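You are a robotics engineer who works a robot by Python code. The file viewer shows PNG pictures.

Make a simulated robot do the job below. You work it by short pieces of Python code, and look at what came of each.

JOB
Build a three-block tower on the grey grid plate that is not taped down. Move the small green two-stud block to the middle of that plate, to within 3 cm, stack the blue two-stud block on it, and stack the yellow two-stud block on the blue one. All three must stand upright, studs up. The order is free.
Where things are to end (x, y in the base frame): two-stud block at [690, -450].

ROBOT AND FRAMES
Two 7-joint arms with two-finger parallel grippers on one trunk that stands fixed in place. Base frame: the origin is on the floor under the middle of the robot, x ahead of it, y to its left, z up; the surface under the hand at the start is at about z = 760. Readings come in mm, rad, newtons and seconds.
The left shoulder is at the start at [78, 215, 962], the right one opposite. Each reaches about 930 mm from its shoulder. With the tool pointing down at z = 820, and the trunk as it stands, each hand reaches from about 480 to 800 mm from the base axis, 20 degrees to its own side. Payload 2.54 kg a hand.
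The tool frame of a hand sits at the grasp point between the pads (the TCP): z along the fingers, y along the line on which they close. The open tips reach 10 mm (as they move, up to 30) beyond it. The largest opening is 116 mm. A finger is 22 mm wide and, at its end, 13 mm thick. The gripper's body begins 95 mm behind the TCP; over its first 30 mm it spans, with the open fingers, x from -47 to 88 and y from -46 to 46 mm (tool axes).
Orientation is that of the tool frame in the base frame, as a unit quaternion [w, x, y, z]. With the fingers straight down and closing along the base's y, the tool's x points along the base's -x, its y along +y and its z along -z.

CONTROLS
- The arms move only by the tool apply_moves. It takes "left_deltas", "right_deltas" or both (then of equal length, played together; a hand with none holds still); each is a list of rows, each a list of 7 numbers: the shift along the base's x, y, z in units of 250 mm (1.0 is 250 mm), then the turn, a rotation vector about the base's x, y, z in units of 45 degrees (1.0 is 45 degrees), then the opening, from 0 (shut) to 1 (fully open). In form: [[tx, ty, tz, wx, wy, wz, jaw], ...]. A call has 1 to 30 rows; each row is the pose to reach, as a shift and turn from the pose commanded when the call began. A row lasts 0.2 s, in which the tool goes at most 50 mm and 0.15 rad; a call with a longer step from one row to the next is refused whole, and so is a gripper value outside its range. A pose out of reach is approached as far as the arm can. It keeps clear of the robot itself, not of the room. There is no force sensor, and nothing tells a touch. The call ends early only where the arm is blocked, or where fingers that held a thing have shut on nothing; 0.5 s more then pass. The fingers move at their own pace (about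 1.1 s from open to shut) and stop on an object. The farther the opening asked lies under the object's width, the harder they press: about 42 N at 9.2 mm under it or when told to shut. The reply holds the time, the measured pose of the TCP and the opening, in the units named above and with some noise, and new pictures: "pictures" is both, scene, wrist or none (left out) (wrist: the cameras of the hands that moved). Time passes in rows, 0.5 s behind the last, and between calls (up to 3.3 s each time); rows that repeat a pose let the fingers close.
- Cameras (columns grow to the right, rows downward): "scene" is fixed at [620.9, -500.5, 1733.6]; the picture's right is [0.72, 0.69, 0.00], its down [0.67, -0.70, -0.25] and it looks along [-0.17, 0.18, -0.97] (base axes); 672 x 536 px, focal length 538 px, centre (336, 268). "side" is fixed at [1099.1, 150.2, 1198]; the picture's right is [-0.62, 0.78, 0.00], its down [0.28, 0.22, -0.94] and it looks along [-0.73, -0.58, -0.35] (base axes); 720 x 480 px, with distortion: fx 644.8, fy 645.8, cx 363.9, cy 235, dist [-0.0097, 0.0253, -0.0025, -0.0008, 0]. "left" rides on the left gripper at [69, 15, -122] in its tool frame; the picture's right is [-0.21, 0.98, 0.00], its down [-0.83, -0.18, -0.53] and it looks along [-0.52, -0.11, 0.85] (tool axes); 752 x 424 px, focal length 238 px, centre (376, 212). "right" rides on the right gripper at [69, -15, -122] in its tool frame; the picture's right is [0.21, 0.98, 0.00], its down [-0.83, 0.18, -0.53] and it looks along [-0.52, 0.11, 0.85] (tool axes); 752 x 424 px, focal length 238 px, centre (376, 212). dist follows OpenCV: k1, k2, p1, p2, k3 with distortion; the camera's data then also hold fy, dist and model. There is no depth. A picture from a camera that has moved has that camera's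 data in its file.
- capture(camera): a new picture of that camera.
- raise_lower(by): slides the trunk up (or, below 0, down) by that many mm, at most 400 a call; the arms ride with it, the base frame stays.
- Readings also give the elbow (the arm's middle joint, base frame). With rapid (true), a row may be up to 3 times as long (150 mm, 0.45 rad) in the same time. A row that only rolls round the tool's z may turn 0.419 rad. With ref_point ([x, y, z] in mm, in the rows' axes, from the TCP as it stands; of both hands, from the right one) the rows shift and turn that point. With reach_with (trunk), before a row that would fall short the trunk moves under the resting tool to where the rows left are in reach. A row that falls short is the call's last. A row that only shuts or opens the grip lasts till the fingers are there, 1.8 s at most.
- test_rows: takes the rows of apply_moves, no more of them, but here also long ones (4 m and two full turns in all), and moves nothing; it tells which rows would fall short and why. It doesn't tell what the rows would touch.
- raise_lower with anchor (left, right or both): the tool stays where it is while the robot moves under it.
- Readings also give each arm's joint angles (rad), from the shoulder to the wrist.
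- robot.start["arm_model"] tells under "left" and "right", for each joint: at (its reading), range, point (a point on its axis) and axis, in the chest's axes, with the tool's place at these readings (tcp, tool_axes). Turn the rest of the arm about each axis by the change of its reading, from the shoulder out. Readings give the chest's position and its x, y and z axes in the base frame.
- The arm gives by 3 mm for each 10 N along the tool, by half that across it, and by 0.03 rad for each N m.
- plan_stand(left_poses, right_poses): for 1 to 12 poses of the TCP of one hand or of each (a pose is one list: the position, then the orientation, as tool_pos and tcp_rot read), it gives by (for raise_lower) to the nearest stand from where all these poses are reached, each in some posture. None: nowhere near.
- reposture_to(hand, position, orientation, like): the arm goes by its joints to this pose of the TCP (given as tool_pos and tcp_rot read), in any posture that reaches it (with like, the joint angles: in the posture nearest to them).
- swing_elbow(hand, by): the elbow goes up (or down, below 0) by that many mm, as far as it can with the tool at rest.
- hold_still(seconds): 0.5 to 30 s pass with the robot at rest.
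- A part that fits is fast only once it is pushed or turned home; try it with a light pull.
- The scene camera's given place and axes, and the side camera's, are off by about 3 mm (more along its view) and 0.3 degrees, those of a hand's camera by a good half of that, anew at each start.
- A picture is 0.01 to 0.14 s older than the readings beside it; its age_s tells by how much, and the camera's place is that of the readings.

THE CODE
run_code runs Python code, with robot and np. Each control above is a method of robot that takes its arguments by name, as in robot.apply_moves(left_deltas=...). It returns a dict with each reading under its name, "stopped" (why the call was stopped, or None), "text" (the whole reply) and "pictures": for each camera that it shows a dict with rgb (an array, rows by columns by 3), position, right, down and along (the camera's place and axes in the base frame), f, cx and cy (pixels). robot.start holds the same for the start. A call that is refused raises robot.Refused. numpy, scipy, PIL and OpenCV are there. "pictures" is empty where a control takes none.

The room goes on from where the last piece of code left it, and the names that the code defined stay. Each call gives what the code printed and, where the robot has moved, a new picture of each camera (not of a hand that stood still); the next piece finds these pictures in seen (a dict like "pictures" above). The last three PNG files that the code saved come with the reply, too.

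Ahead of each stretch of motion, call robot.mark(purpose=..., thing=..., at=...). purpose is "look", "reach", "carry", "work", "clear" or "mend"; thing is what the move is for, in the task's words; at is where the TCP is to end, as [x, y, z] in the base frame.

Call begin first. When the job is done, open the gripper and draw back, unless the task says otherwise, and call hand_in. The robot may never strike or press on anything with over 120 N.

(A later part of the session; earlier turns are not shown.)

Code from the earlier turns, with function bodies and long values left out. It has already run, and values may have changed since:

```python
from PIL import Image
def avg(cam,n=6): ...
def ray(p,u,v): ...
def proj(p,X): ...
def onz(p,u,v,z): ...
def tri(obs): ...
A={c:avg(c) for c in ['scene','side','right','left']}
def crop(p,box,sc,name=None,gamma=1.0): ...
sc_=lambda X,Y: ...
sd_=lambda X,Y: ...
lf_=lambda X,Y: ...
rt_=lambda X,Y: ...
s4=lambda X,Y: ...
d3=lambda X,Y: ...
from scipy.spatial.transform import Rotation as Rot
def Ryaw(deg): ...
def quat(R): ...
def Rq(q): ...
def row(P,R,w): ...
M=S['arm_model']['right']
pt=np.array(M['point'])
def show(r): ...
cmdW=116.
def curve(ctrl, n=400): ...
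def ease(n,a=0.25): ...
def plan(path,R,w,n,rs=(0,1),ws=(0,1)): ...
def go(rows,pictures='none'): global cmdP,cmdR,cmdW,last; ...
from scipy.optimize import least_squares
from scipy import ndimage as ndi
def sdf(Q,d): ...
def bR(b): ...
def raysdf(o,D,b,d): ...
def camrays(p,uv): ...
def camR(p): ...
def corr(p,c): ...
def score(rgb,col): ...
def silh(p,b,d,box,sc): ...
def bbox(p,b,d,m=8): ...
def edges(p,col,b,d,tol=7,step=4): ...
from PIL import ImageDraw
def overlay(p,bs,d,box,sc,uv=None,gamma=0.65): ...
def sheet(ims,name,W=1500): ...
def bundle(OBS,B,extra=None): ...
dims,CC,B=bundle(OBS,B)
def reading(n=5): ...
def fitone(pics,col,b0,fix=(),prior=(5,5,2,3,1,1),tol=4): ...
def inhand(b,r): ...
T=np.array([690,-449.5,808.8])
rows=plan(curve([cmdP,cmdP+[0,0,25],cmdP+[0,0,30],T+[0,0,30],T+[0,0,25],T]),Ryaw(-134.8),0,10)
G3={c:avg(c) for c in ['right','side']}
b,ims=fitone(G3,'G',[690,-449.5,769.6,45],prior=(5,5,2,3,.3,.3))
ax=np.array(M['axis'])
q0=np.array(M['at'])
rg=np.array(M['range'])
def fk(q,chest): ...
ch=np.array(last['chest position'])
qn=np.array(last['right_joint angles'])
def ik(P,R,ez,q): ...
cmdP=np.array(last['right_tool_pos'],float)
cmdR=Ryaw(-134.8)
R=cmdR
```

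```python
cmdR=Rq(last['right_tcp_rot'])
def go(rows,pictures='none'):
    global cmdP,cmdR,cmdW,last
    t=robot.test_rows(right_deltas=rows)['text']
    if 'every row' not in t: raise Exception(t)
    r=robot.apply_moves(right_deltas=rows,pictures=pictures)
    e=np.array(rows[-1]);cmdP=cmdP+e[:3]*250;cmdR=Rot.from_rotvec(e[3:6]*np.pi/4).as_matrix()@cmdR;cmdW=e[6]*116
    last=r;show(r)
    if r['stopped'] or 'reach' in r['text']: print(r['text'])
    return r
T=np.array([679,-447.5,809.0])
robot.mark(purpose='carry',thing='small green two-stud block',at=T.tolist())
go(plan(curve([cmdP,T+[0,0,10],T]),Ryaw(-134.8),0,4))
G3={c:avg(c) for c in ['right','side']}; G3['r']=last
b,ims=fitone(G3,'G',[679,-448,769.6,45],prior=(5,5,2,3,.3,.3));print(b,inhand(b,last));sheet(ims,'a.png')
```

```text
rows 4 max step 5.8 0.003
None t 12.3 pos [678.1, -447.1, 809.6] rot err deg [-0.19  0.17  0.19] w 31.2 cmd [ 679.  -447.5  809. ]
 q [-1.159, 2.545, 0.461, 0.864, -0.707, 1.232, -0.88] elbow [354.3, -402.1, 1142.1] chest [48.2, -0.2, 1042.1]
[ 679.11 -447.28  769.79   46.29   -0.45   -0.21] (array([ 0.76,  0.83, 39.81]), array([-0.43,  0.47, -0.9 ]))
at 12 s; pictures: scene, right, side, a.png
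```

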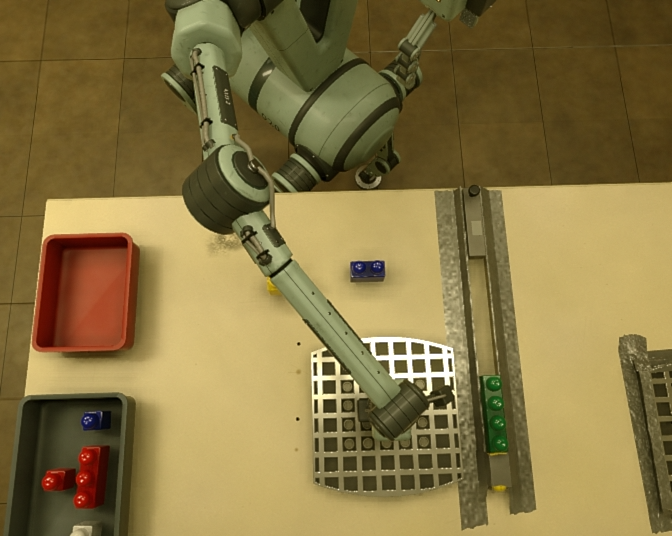

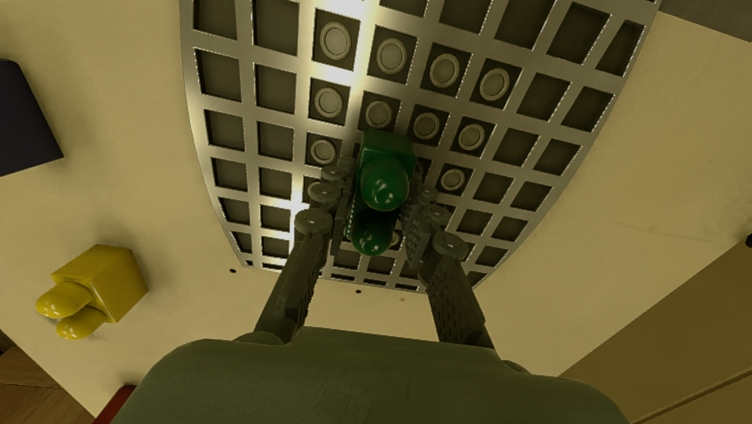

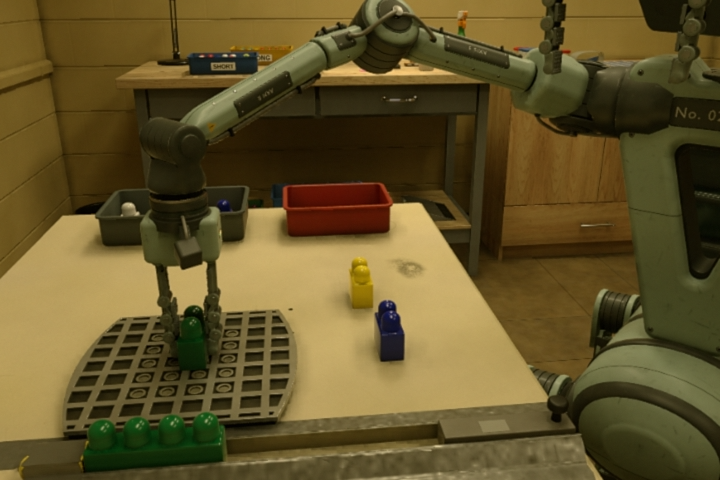

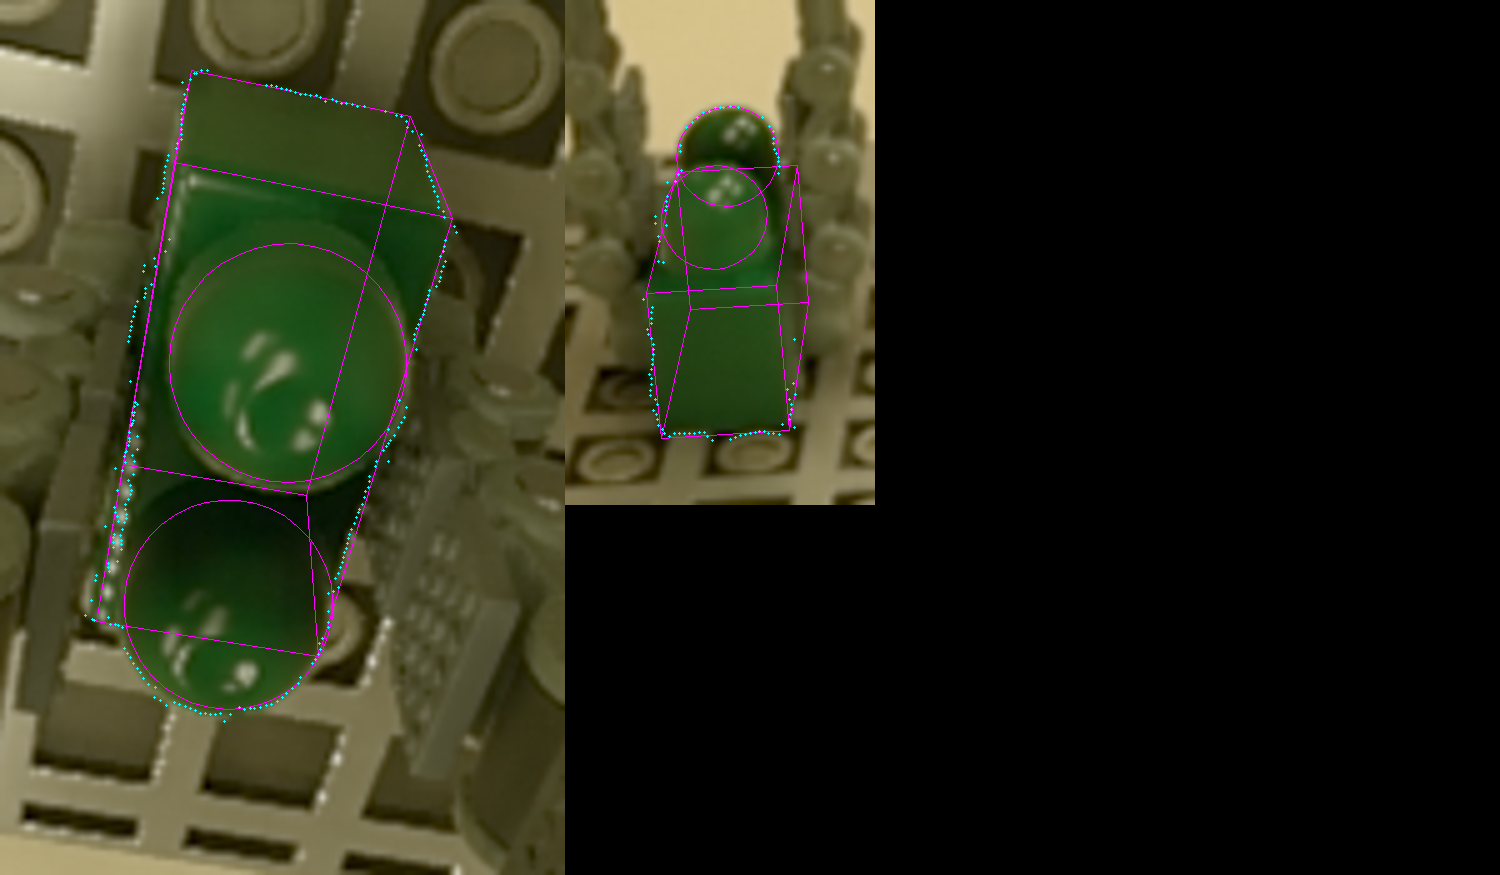

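```python
robot.mark(purpose='clear',thing='small green two-stud block',at=cmdP.tolist())
go([[0,0,0,0,0,0,56/116]])
T=np.array([495.5,-282.4,796.0]); H=T+[0,0,62]
robot.mark(purpose='reach',thing='blue two-stud block',at=T.tolist())
a=cmdP+[0,0,48]
path=np.vstack([[cmdP],curve([a,a+[0,0,40],a+[0,0,45],H+[0,0,35],H+[0,0,25],H])])
go(plan(path,Ryaw(-135.2),56,13))
B1={c:avg(c) for c in ['right','side','scene','left']}; B1['r']=last
bB,ims=fitone({k:B1[k] for k in ('right','side')},'B',B['B'],prior=(5,5,.5,3,.05,.05));print(bB,inhand(bB,last))
bG,ims2=fitone({k:B1[k] for k in ('right','side','scene')},'G',[679,-447.5,769.6,45.5],prior=(5,5,.5,3,.3,.3));print(bG)
sheet(ims+ims2,'a.png')
```

```text
None t 13.3 pos [678.2, -447.1, 809.6] rot err deg [-0.19  0.17  0.19] w 55.9 cmd [ 679.  -447.5  809. ]
 q [-1.159, 2.545, 0.463, 0.864, -0.707, 1.232, -0.88] elbow [356.8, -404.2, 1145.4] chest [48.2, -0.2, 1042.1]
rows 13 max step 33.7 0.001
None t 16.3 pos [494.2, -282.1, 856.4] rot err deg [-0.26  0.02 -0.03] w 55.9 cmd [ 495.5 -282.4  858. ]
 q [-0.632, 2.346, 0.475, 1.934, -1.065, 1.114, -0.115] elbow [239.6, -458.2, 1235.2] chest [48.3, -0.2, 1041.9]
[ 497.17 -282.33  757.88   46.43   -0.02   -0.  ] (array([ 2.28,  1.96, 98.52]), array([ 0.15,  0.2 , -1.66]))
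[ 678.48 -447.98  769.74   44.94   -0.12    0.14]
at 16 s; pictures: scene, right, side, a.png
```

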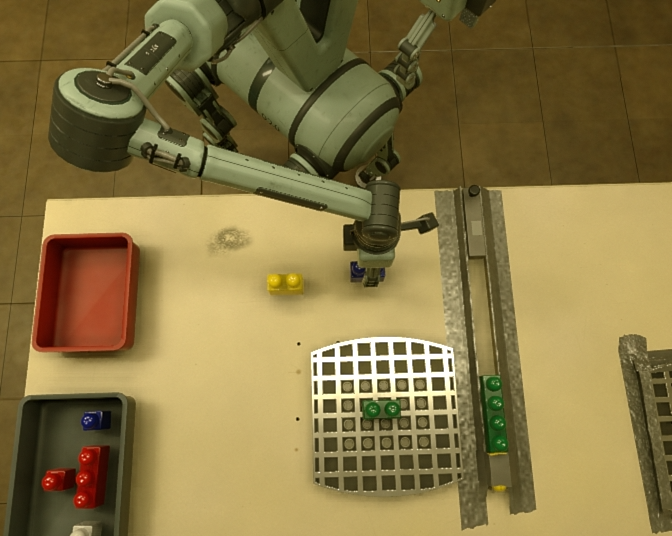

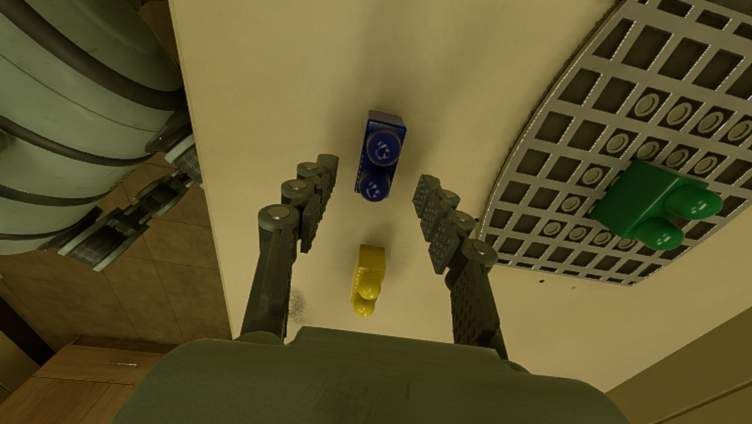

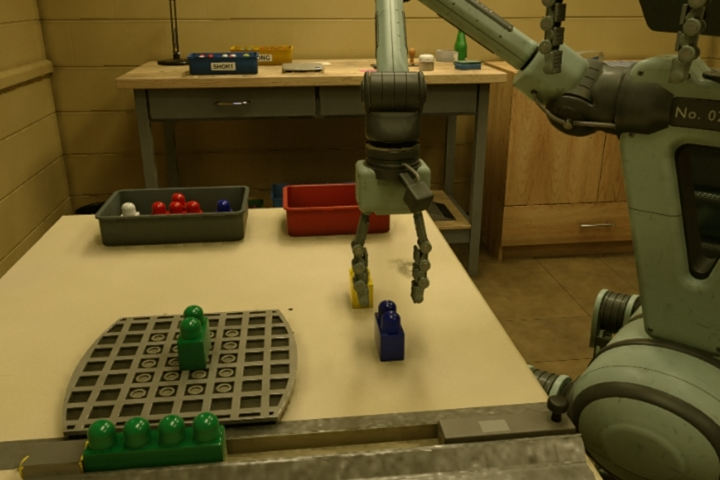

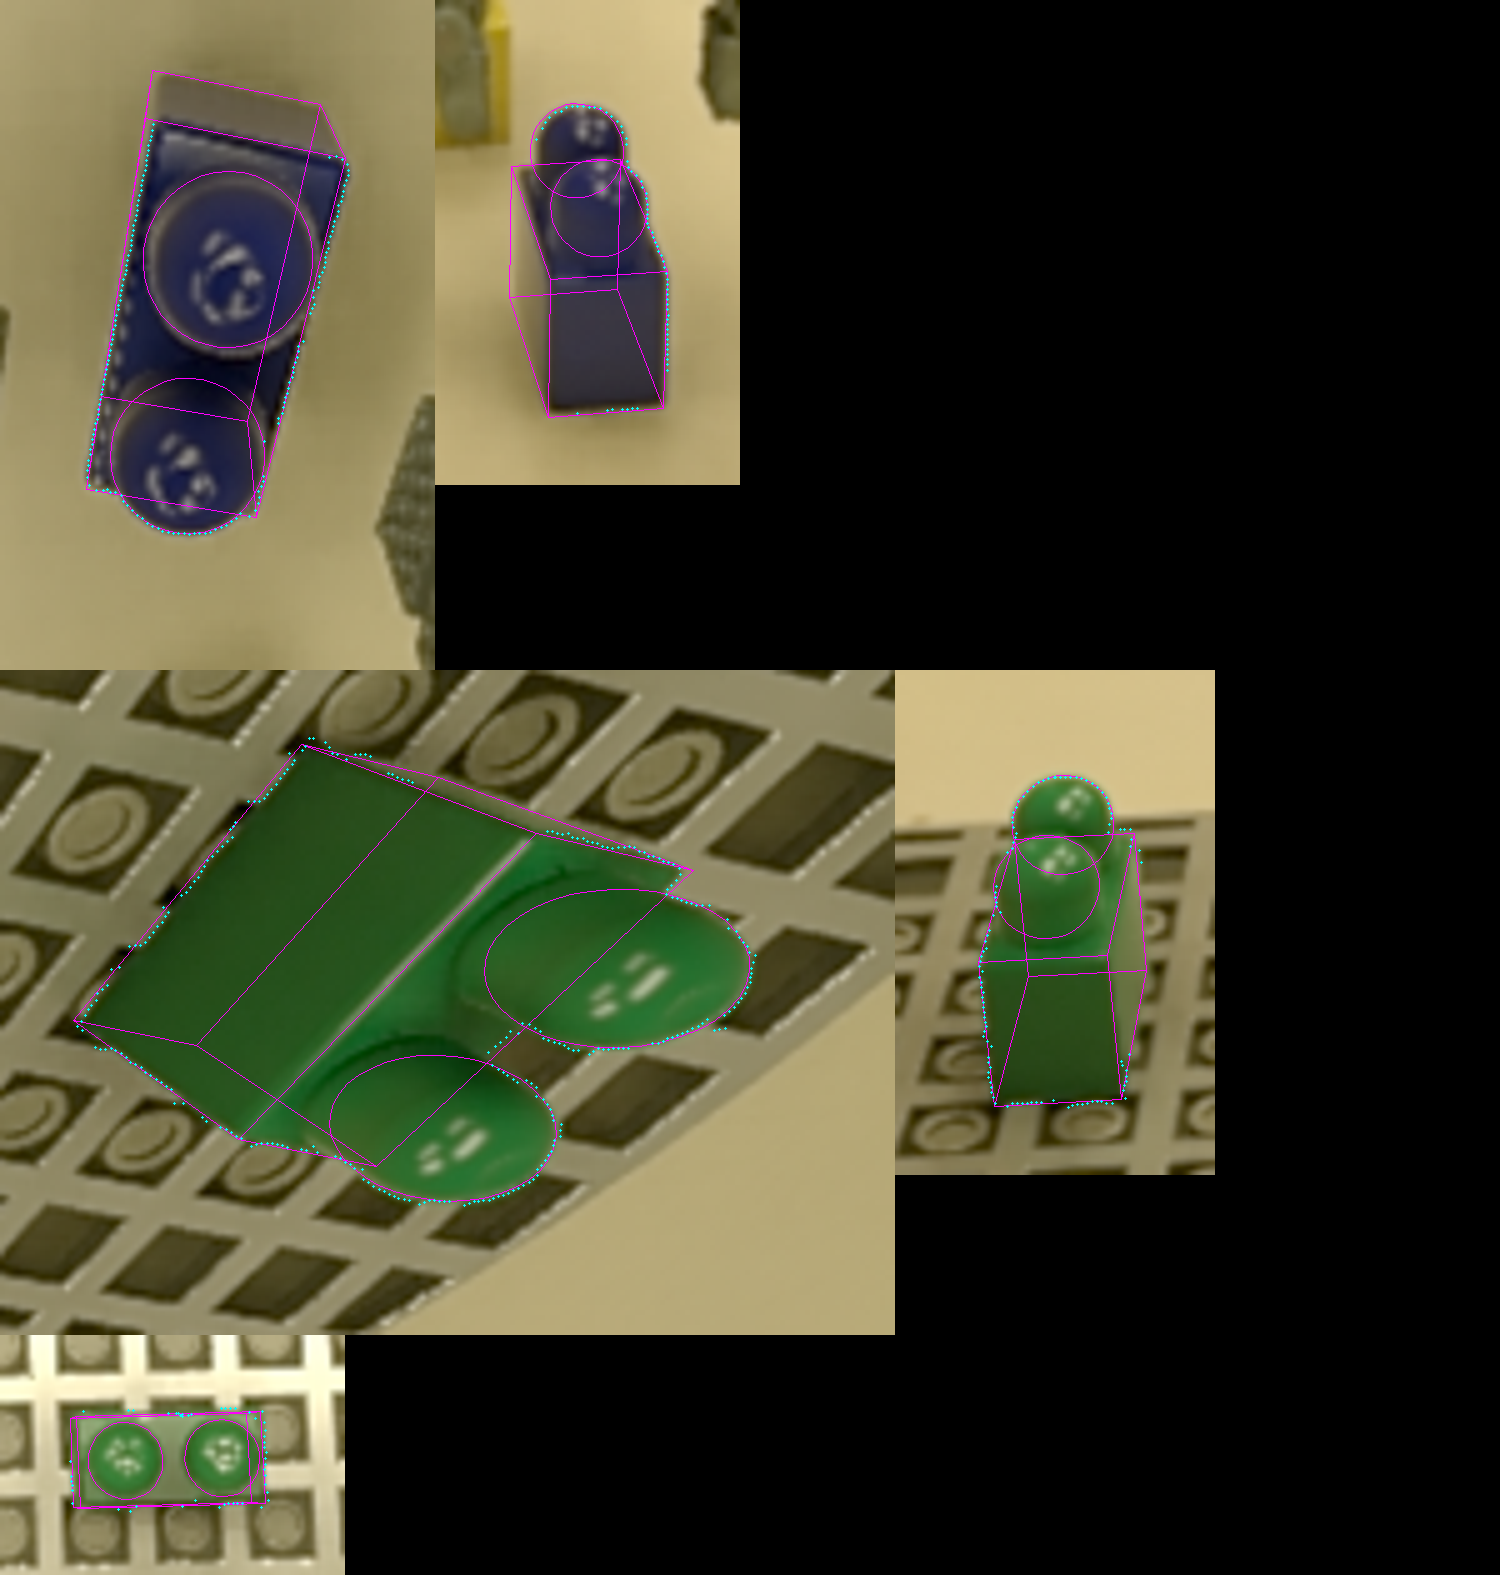

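```python
T=np.array([496.5,-281.9,797.0])
robot.mark(purpose='reach',thing='blue two-stud block',at=T.tolist())
rows=plan(curve([cmdP,T+[0,0,40],T]),Ryaw(-134.8),56,5)
rows.append(rows[-1][:6]+[0.0])
go(rows)
B2={c:avg(c) for c in ['right','side']}; B2['r']=last
b,ims=fitone(B2,'B',bB,prior=(5,5,2,3,.3,.3));print(b,inhand(b,last));sheet(ims,'a.png')
box=(335,115,435,270)
i1=crop(G3['right'],box,5,None,.55);i2=crop(B2['right'],box,5,None,.55)
sheet([i1,i2,Image.blend(i1,i2,.5)],'b.png')
```

```text
rows 5 max step 16.1 0.002
None t 18.6 pos [494.8, -282.9, 797.9] rot err deg [-0.15  0.06 -0.02] w 31.1 cmd [ 496.5 -281.9  797. ]
 q [-0.75, 2.363, 0.436, 1.943, -1.145, 0.976, -0.086] elbow [265.4, -456.5, 1218.7] chest [48.2, -0.2, 1041.9]
[ 497.08 -282.31  758.11   45.55   -0.22   -0.09] (array([ 2.13,  1.16, 39.79]), array([-0.15,  0.24, -0.37]))
at 19 s; pictures: scene, right, side, a.png, b.png
```

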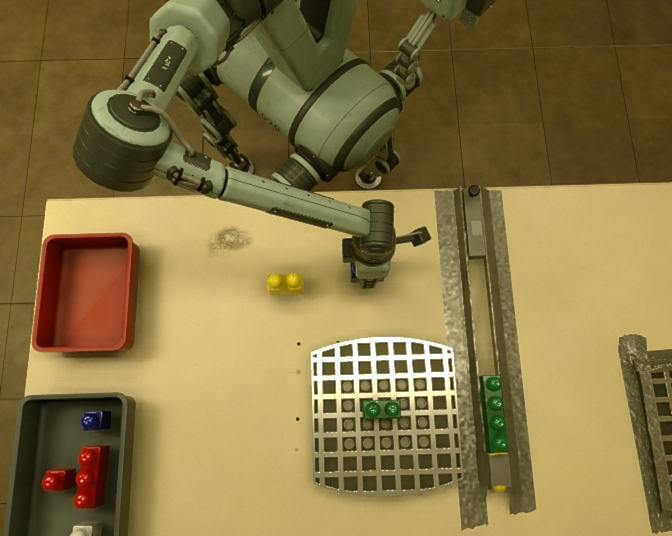

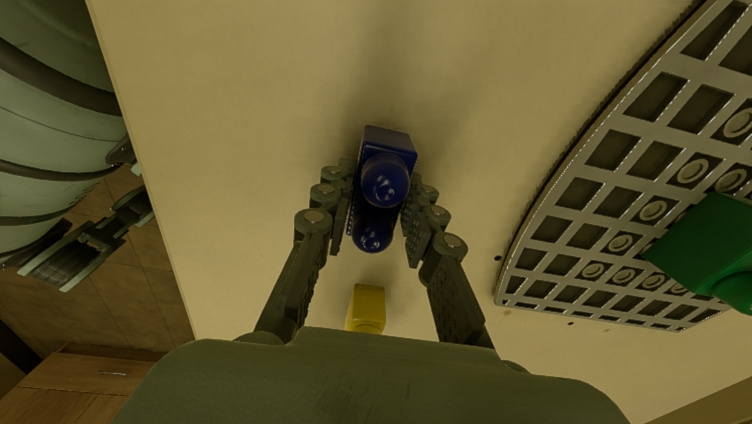

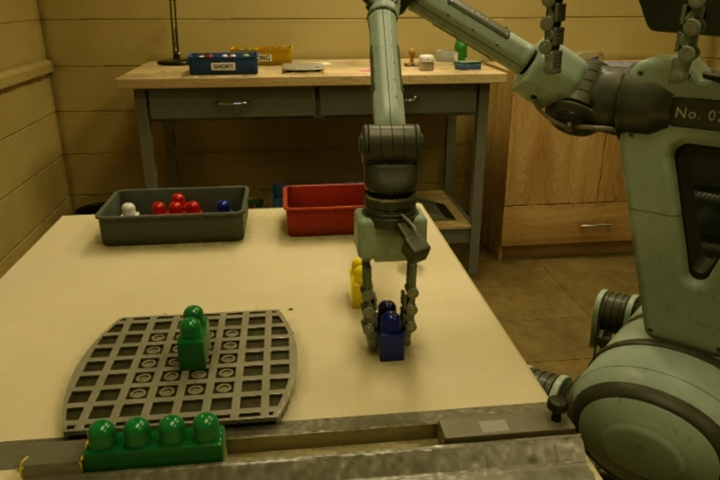

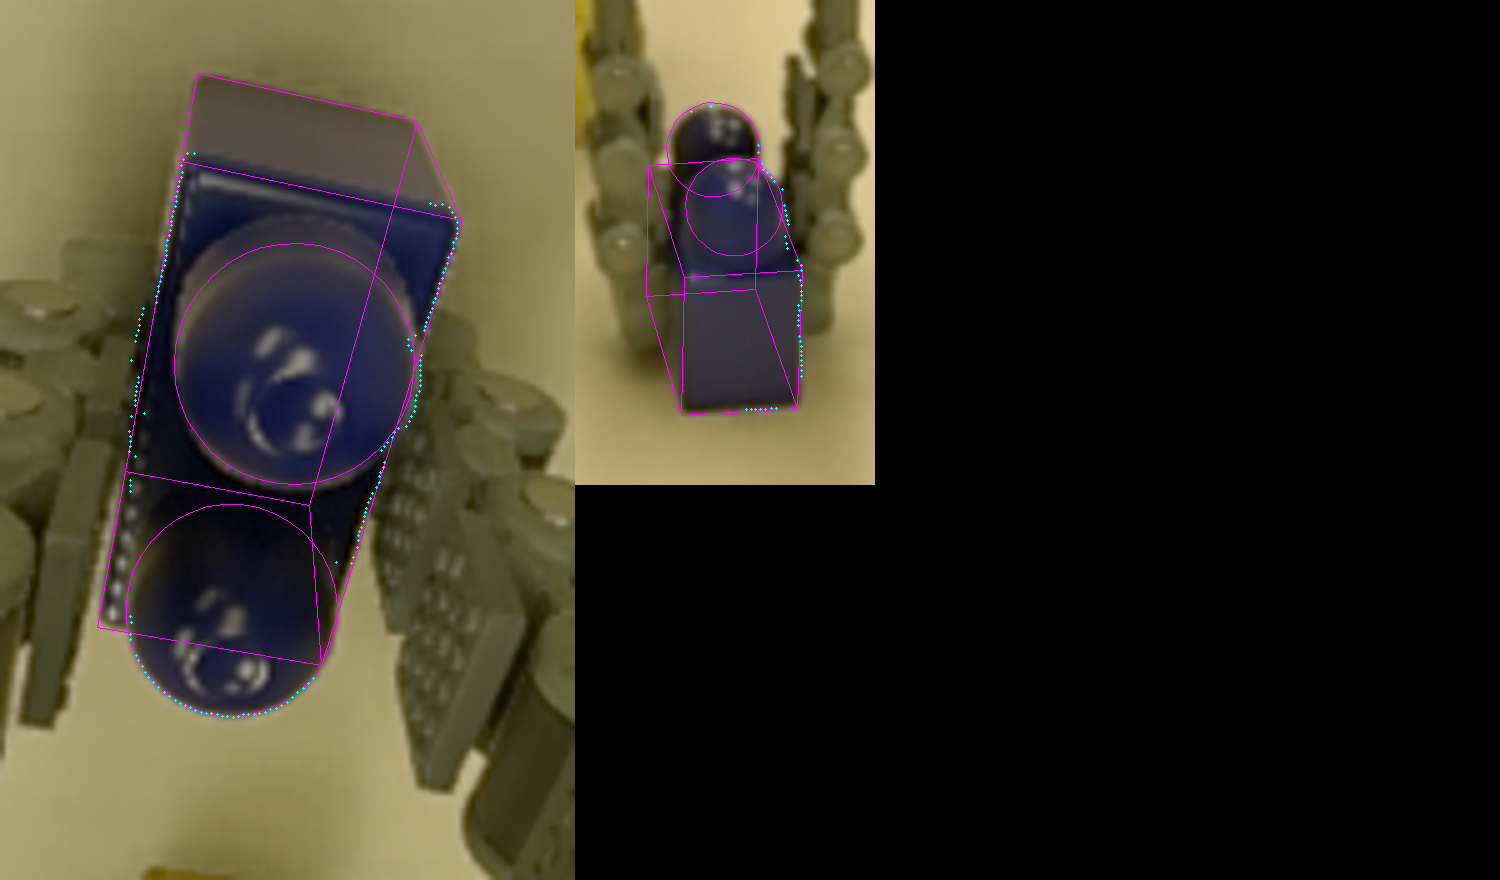

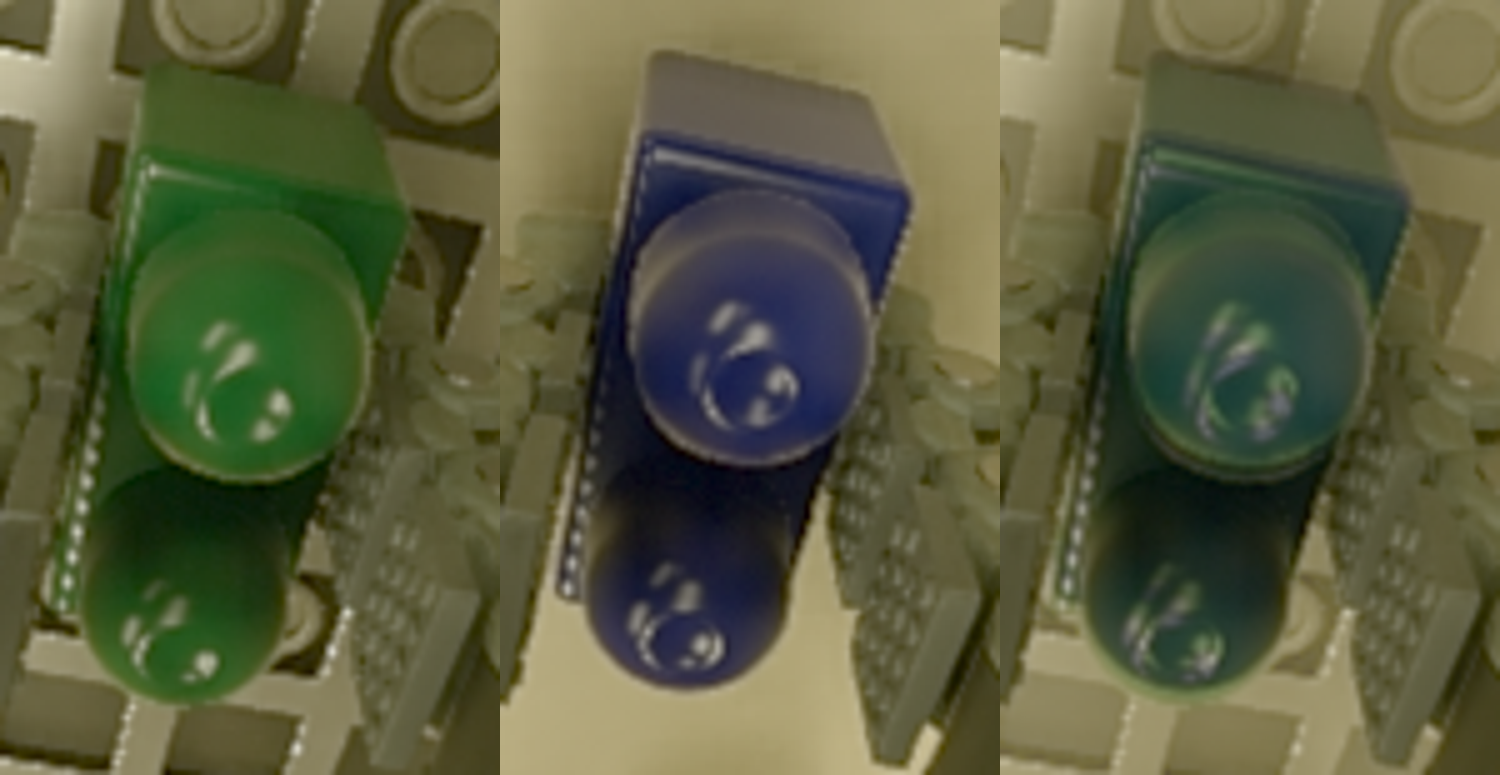

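```python
H=np.array([677.8,-448.6,880.0])
robot.mark(purpose='carry',thing='blue two-stud block',at=[677.8,-448.6,849])
a=cmdP+[0,0,10]
path=np.vstack([[cmdP],curve([a,a+[0,0,70],H+[-70,62,28],H+[0,0,28],H])])
go(plan(path,Ryaw(-134.8),0,13))
B3={c:avg(c) for c in ['right','side','left']}; B3['r']=last
def held(r,off):
    Pt=np.array(r['right_tool_pos']);Rt=Rq(r['right_tcp_rot'])
    return np.r_[Pt+Rt@off,np.degrees(np.arctan2(Rt[1,0],Rt[0,0]))]
b0=held(last,[2.0,1.0,39.8]);print(b0)
b,ims=fitone({k:B3[k] for k in ('right','side')},'B',b0,prior=(5,5,2,3,.3,.3));print(b,inhand(b,last),bG)
sheet([crop(B3['side'],(150,240,235,380),6,None,.55),overlay(corr(B3['side'],CC['side']),[b0,bG],dims,(150,240,235,380),6),overlay(corr(B3['right'],CC['right']),[bG],dims,(345,95,425,235),6)],'a.png')
```

```text
rows 13 max step 30.6 0.0
None t 21.6 pos [677.4, -449.0, 880.8] rot err deg [-0.15  0.06 -0.02] w 31.1 cmd [ 677.8 -448.6  880. ]
 q [-1.093, 2.51, 0.606, 0.824, -0.833, 1.401, -0.855] elbow [341.1, -411.6, 1160.8] chest [48.2, -0.2, 1041.9]
[ 679.48 -448.39  841.     45.18]
[ 679.17 -448.19  841.34   44.84   -0.33   -0.26] (array([ 1.92,  0.64, 39.45]), array([-0.26,  0.41,  0.34])) [ 678.48 -447.98  769.74   44.94   -0.12    0.14]
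at 22 s; pictures: scene, right, side, a.png
```

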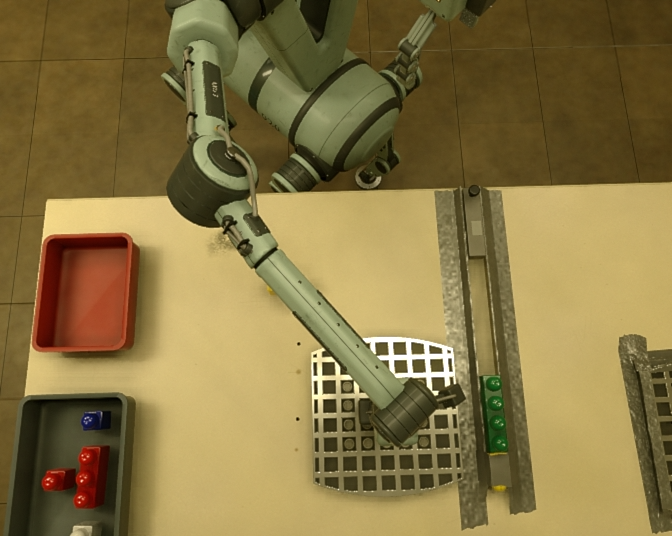

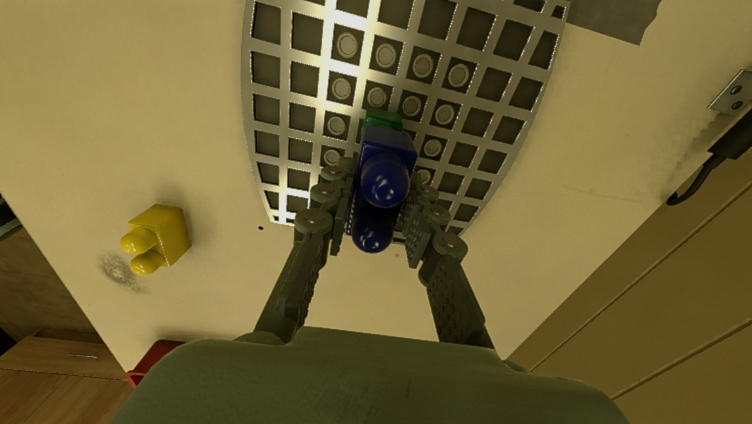

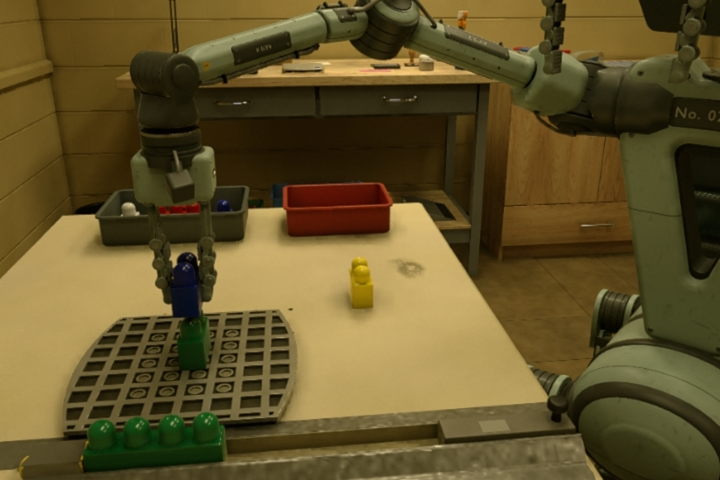

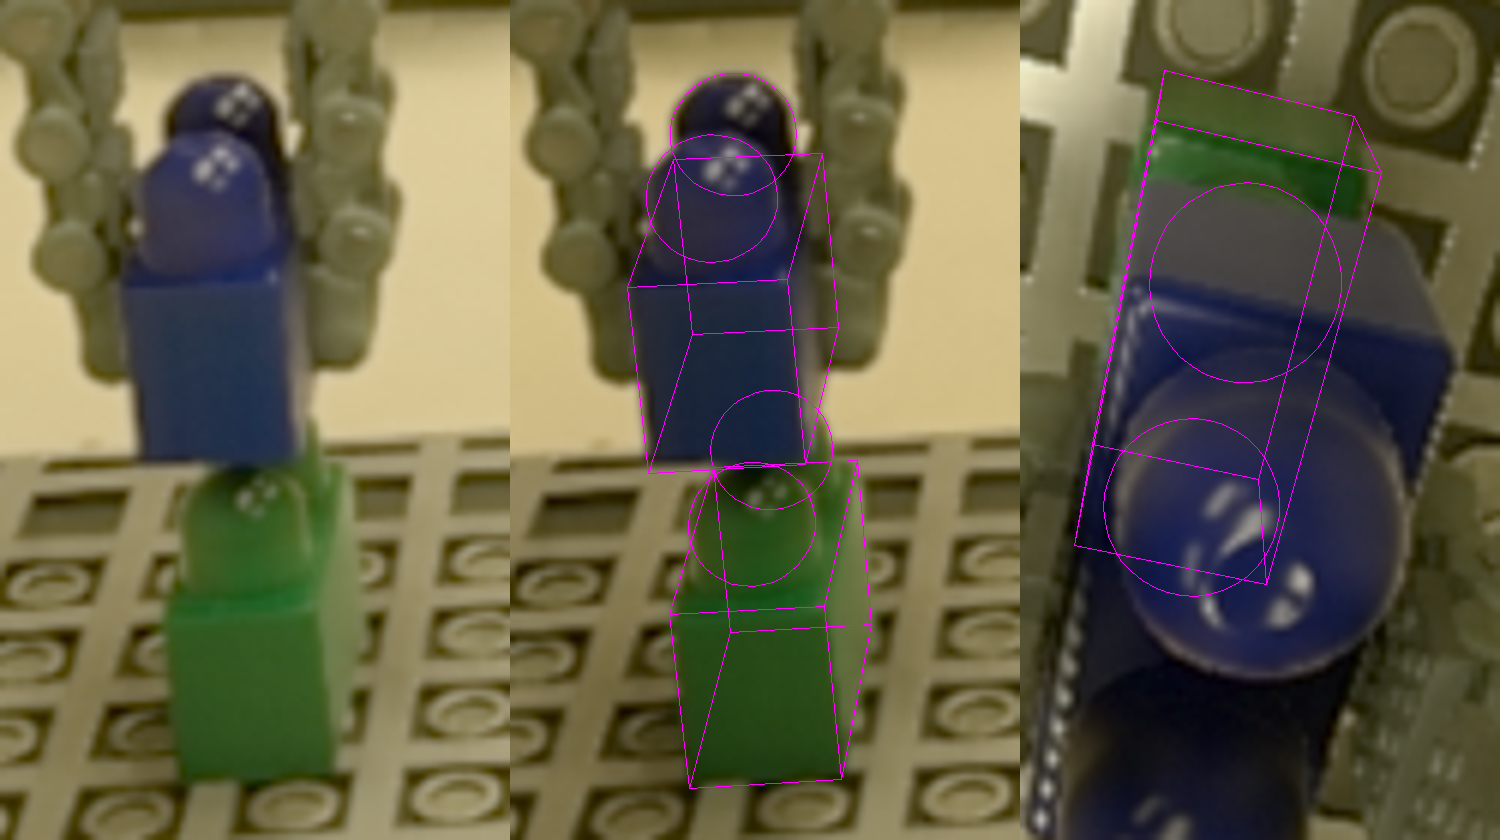

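```python
T=np.array([677.3,-448.1,841.5])
robot.mark(purpose='work',thing='blue two-stud block',at=[677.3,-448.1,848])
rows=[[float(x) for x in row([T[0],T[1],z],cmdR,0)] for z in (876,871,866,861,856,852,848,845,843,841.5)]
go(rows)
B4={c:avg(c) for c in ['right','side']}; B4['r']=last
b0=held(last,[2.0,1.0,39.3]);print(b0)
sheet([crop(B4['side'],(150,250,235,390),6,None,.55),overlay(corr(B4['side'],CC['side']),[b0,bG],dims,(150,250,235,390),6),crop(B4['right'],(345,115,425,260),6,None,.55)],'a.png')
```

```text
None t 23.7 pos [676.5, -448.2, 852.5] rot err deg [-0.17 -0.19 -0.02] w 31.1 cmd [ 677.3 -448.1  841.5]
 q [-1.14, 2.491, 0.63, 0.852, -0.862, 1.347, -0.836] elbow [345.6, -418.3, 1149.5] chest [46.4, 1.0, 1042.8]
[ 678.75 -447.6   813.21   45.18]
at 24 s; pictures: scene, right, side, a.png
```

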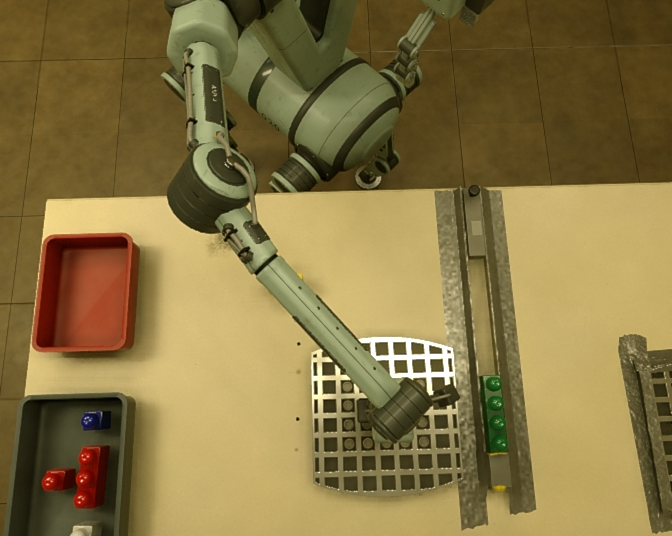

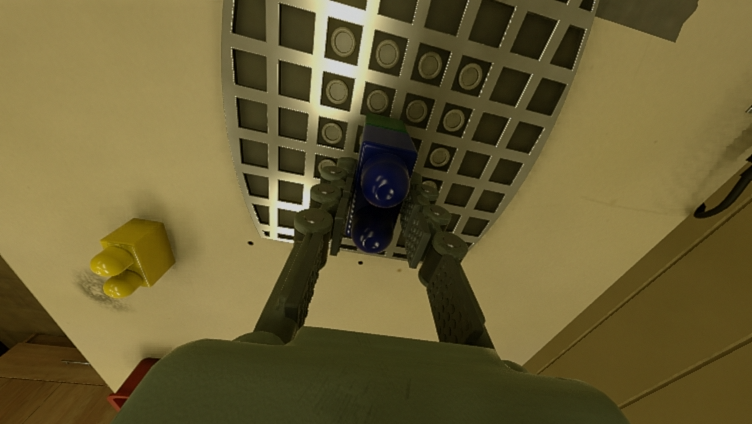

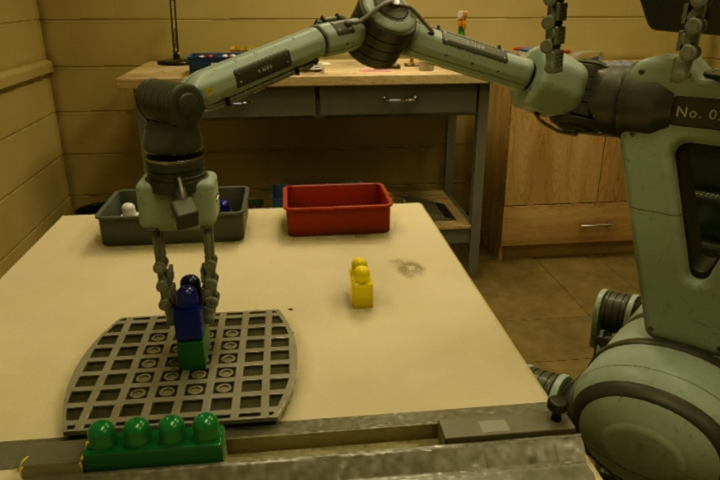

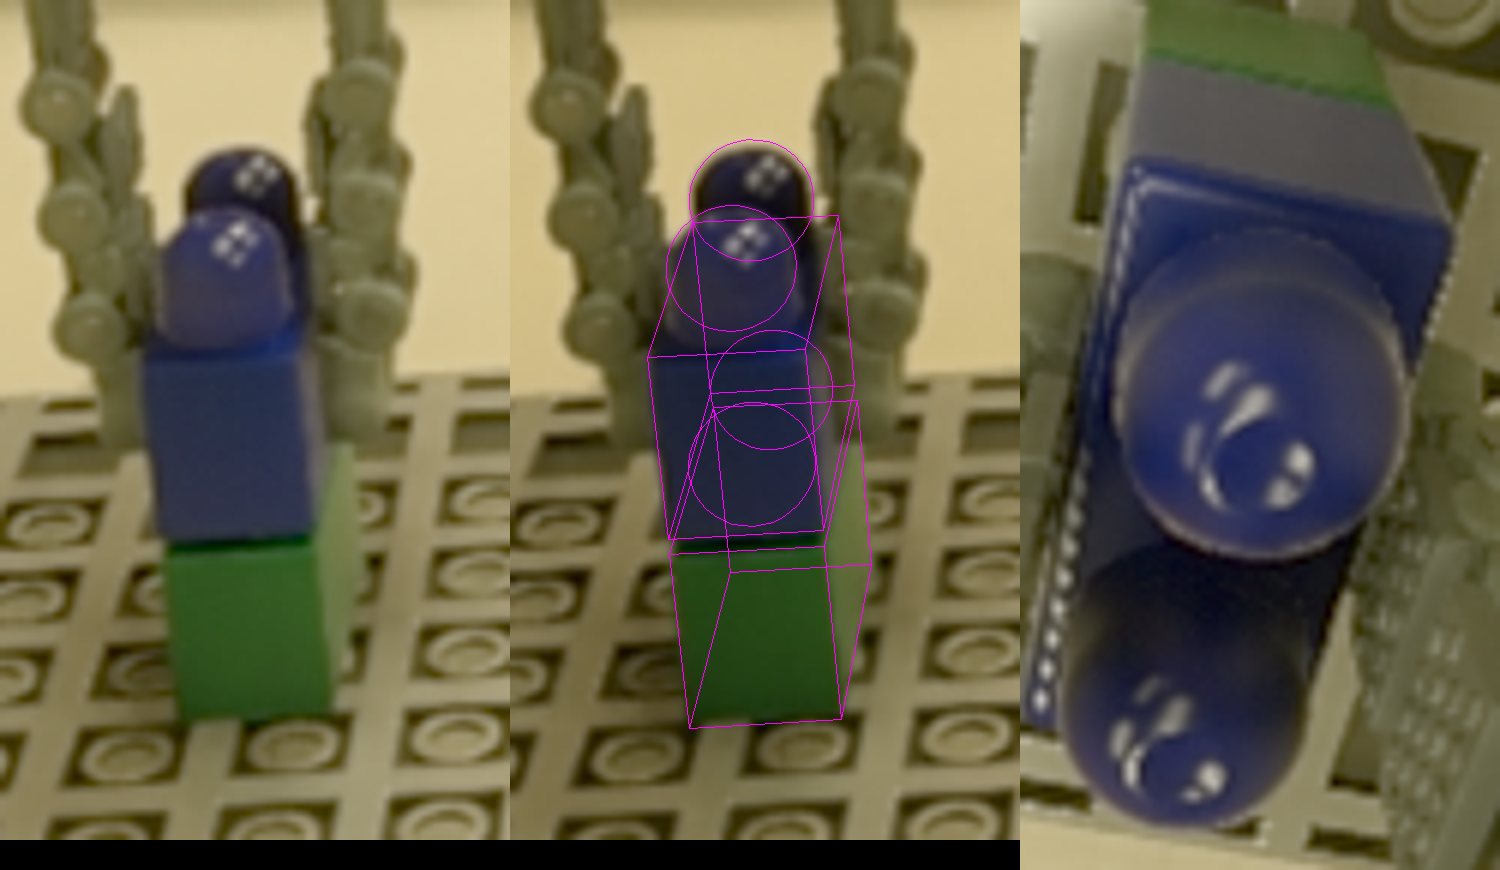

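```python
robot.mark(purpose='work',thing='blue two-stud block',at=[677,-447.8,849])
rows=[[float(x) for x in row([677.0,-447.7,z],cmdR,0)] for z in (839.5,837.5,836)]
go(rows)
B5={c:avg(c) for c in ['right','side']}; B5['r']=last
b0=held(last,[2.0,1.0,39.3]);print(b0)
sheet([crop(B4['side'],(150,250,235,390),6,None,.55),crop(B5['side'],(150,250,235,390),6,None,.55),crop(B5['right'],(345,115,425,260),6,None,.55)],'a.png')
```

```text
None t 24.5 pos [676.5, -448.0, 852.4] rot err deg [-0.27 -0.24 -0.17] w 31.1 cmd [ 677.  -447.7  836. ]
 q [-1.141, 2.492, 0.628, 0.85, -0.862, 1.344, -0.836] elbow [343.7, -418.6, 1145.7] chest [45.4, 1.2, 1043.1]
[ 678.78 -447.48  813.11   45.03]
at 24 s; pictures: scene, side, a.png
```

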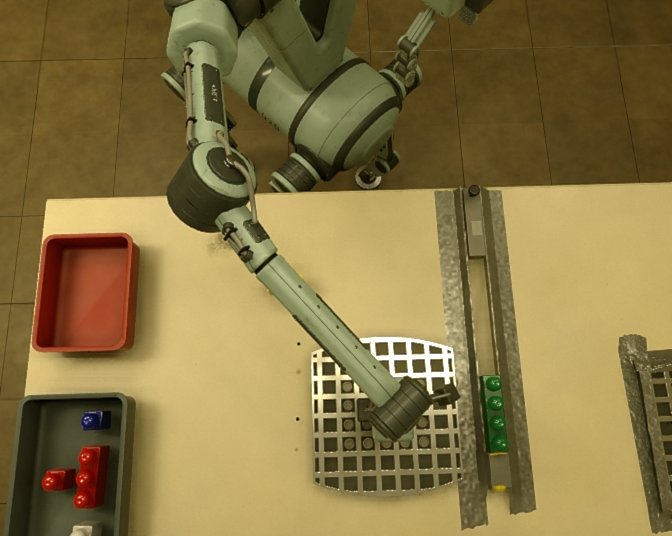

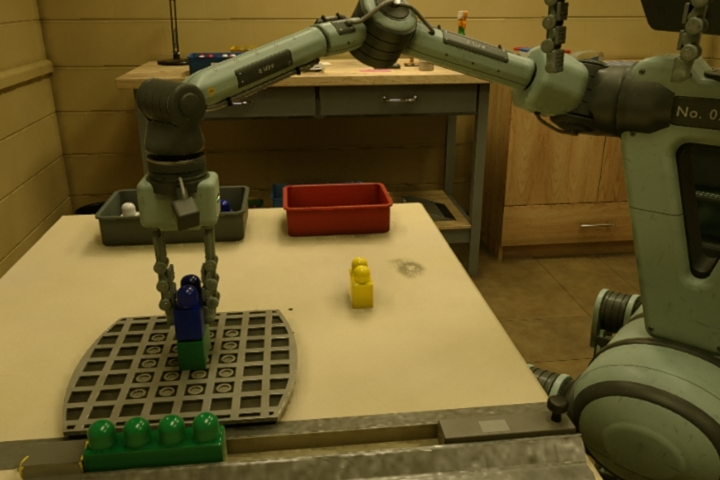

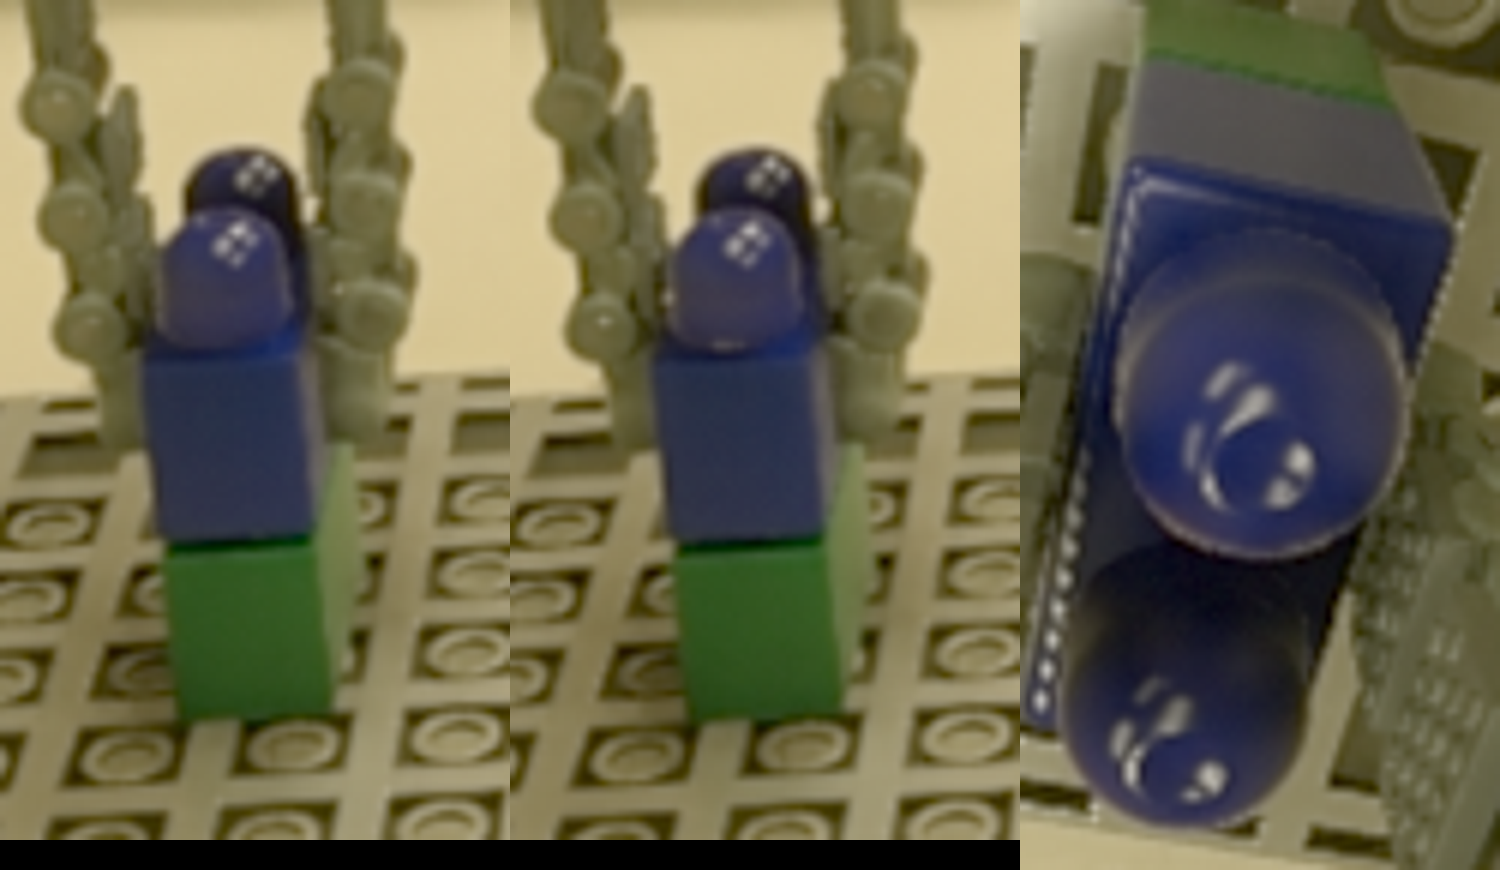

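```python
import matplotlib; matplotlib.use('Agg')
```

```text
Traceback (most recent call last):
  File "code20", line 2, in <module>
    import matplotlib; matplotlib.use('Agg')
    ^^^^^^^^^^^^^^^^^
ModuleNotFoundError: No module named 'matplotlib'
at 24 s; pictures: none, as the robot has not moved
```

```python
def rect(p,b,z0,z1,sc=9,gamma=.55,xoff=31.2):
    Rb=bR(np.array(b[:4]));ys=np.arange(-22,22,1/sc);zs=np.arange(z1,z0,-1/sc)
    Y,Z=np.meshgrid(ys,zs);X=np.c_[np.full(Y.size,xoff),Y.ravel(),Z.ravel()]@Rb.T+b[:3]
    uv=proj(p,X)-.5
    a=np.stack([ndi.map_coordinates(np.asarray(p['rgb'],float)[...,i],[uv[:,1],uv[:,0]],order=3) for i in range(3)],-1).reshape(*Y.shape,3)
    im=Image.fromarray((255*(np.clip(a,0,255)/255)**gamma).astype(np.uint8));d=ImageDraw.Draw(im)
    for z in range(0,int(z1),5):
        y=(z1-z)*sc;d.line([0,y,45,y],fill=(255,0,0));d.text((2,y-11),str(z),fill=(255,255,255))
    return im,zs,a[:,int(14*sc):int(30*sc)].mean(1)
B5['side']=avg('side',16)
ims=[]
for p,bb in ((A['side'],B['B']),(B1['side'],bG),(B5['side'],bG)):
    im,zs,pr=rect(corr(p,CC['side']),bb,-6,125,8);ims.append(im)
sheet(ims,'a.png')
for z,c in zip(zs[::8],pr[::8]):
    if 33<z<48 or z<5 or 75<z<86: print(round(z),c)
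L=avg('left');crop(L,(200,180,330,310),8,'b.png',.6)
```

```text
85 [15.84 14.83 24.35]
84 [ 9.1   9.07 19.57]
83 [ 3.82  5.02 17.44]
82 [ 4.12  6.58 20.84]
81 [ 7.31 10.63 26.05]
80 [ 8.87 12.56 28.12]
79 [ 8.52 12.3  27.13]
78 [ 8.26 11.91 25.87]
77 [ 8.42 11.89 25.29]
76 [ 8.57 12.   25.16]
47 [12.54 14.54 26.85]
46 [12.63 14.7  26.39]
45 [13.2  15.27 25.59]
44 [12.4  14.72 22.48]
43 [ 7.77 11.   14.7 ]
42 [2.02 5.97 4.7 ]
41 [-0.99  6.23 -1.04]
40 [ 2.51 17.14  1.44]
39 [12.27 33.18  9.23]
38 [16.05 40.39 11.3 ]
37 [13.7  39.31  7.93]
36 [12.51 37.91  6.09]
35 [12.77 37.58  6.01]
34 [13.11 37.46  6.15]
4 [ 9.16 25.62  3.17]
3 [10.34 24.62  3.05]
2 [13.38 24.05  3.83]
1 [17.42 23.35  5.43]
0 [23.66 24.84  7.87]
-1 [34.91 32.43 13.82]
-2 [43.12 38.45 17.34]
-3 [45.79 40.   16.71]
-4 [48.26 41.87 16.89]
-5 [51.95 45.1  18.94]
at 24 s; pictures: a.png, b.png
```

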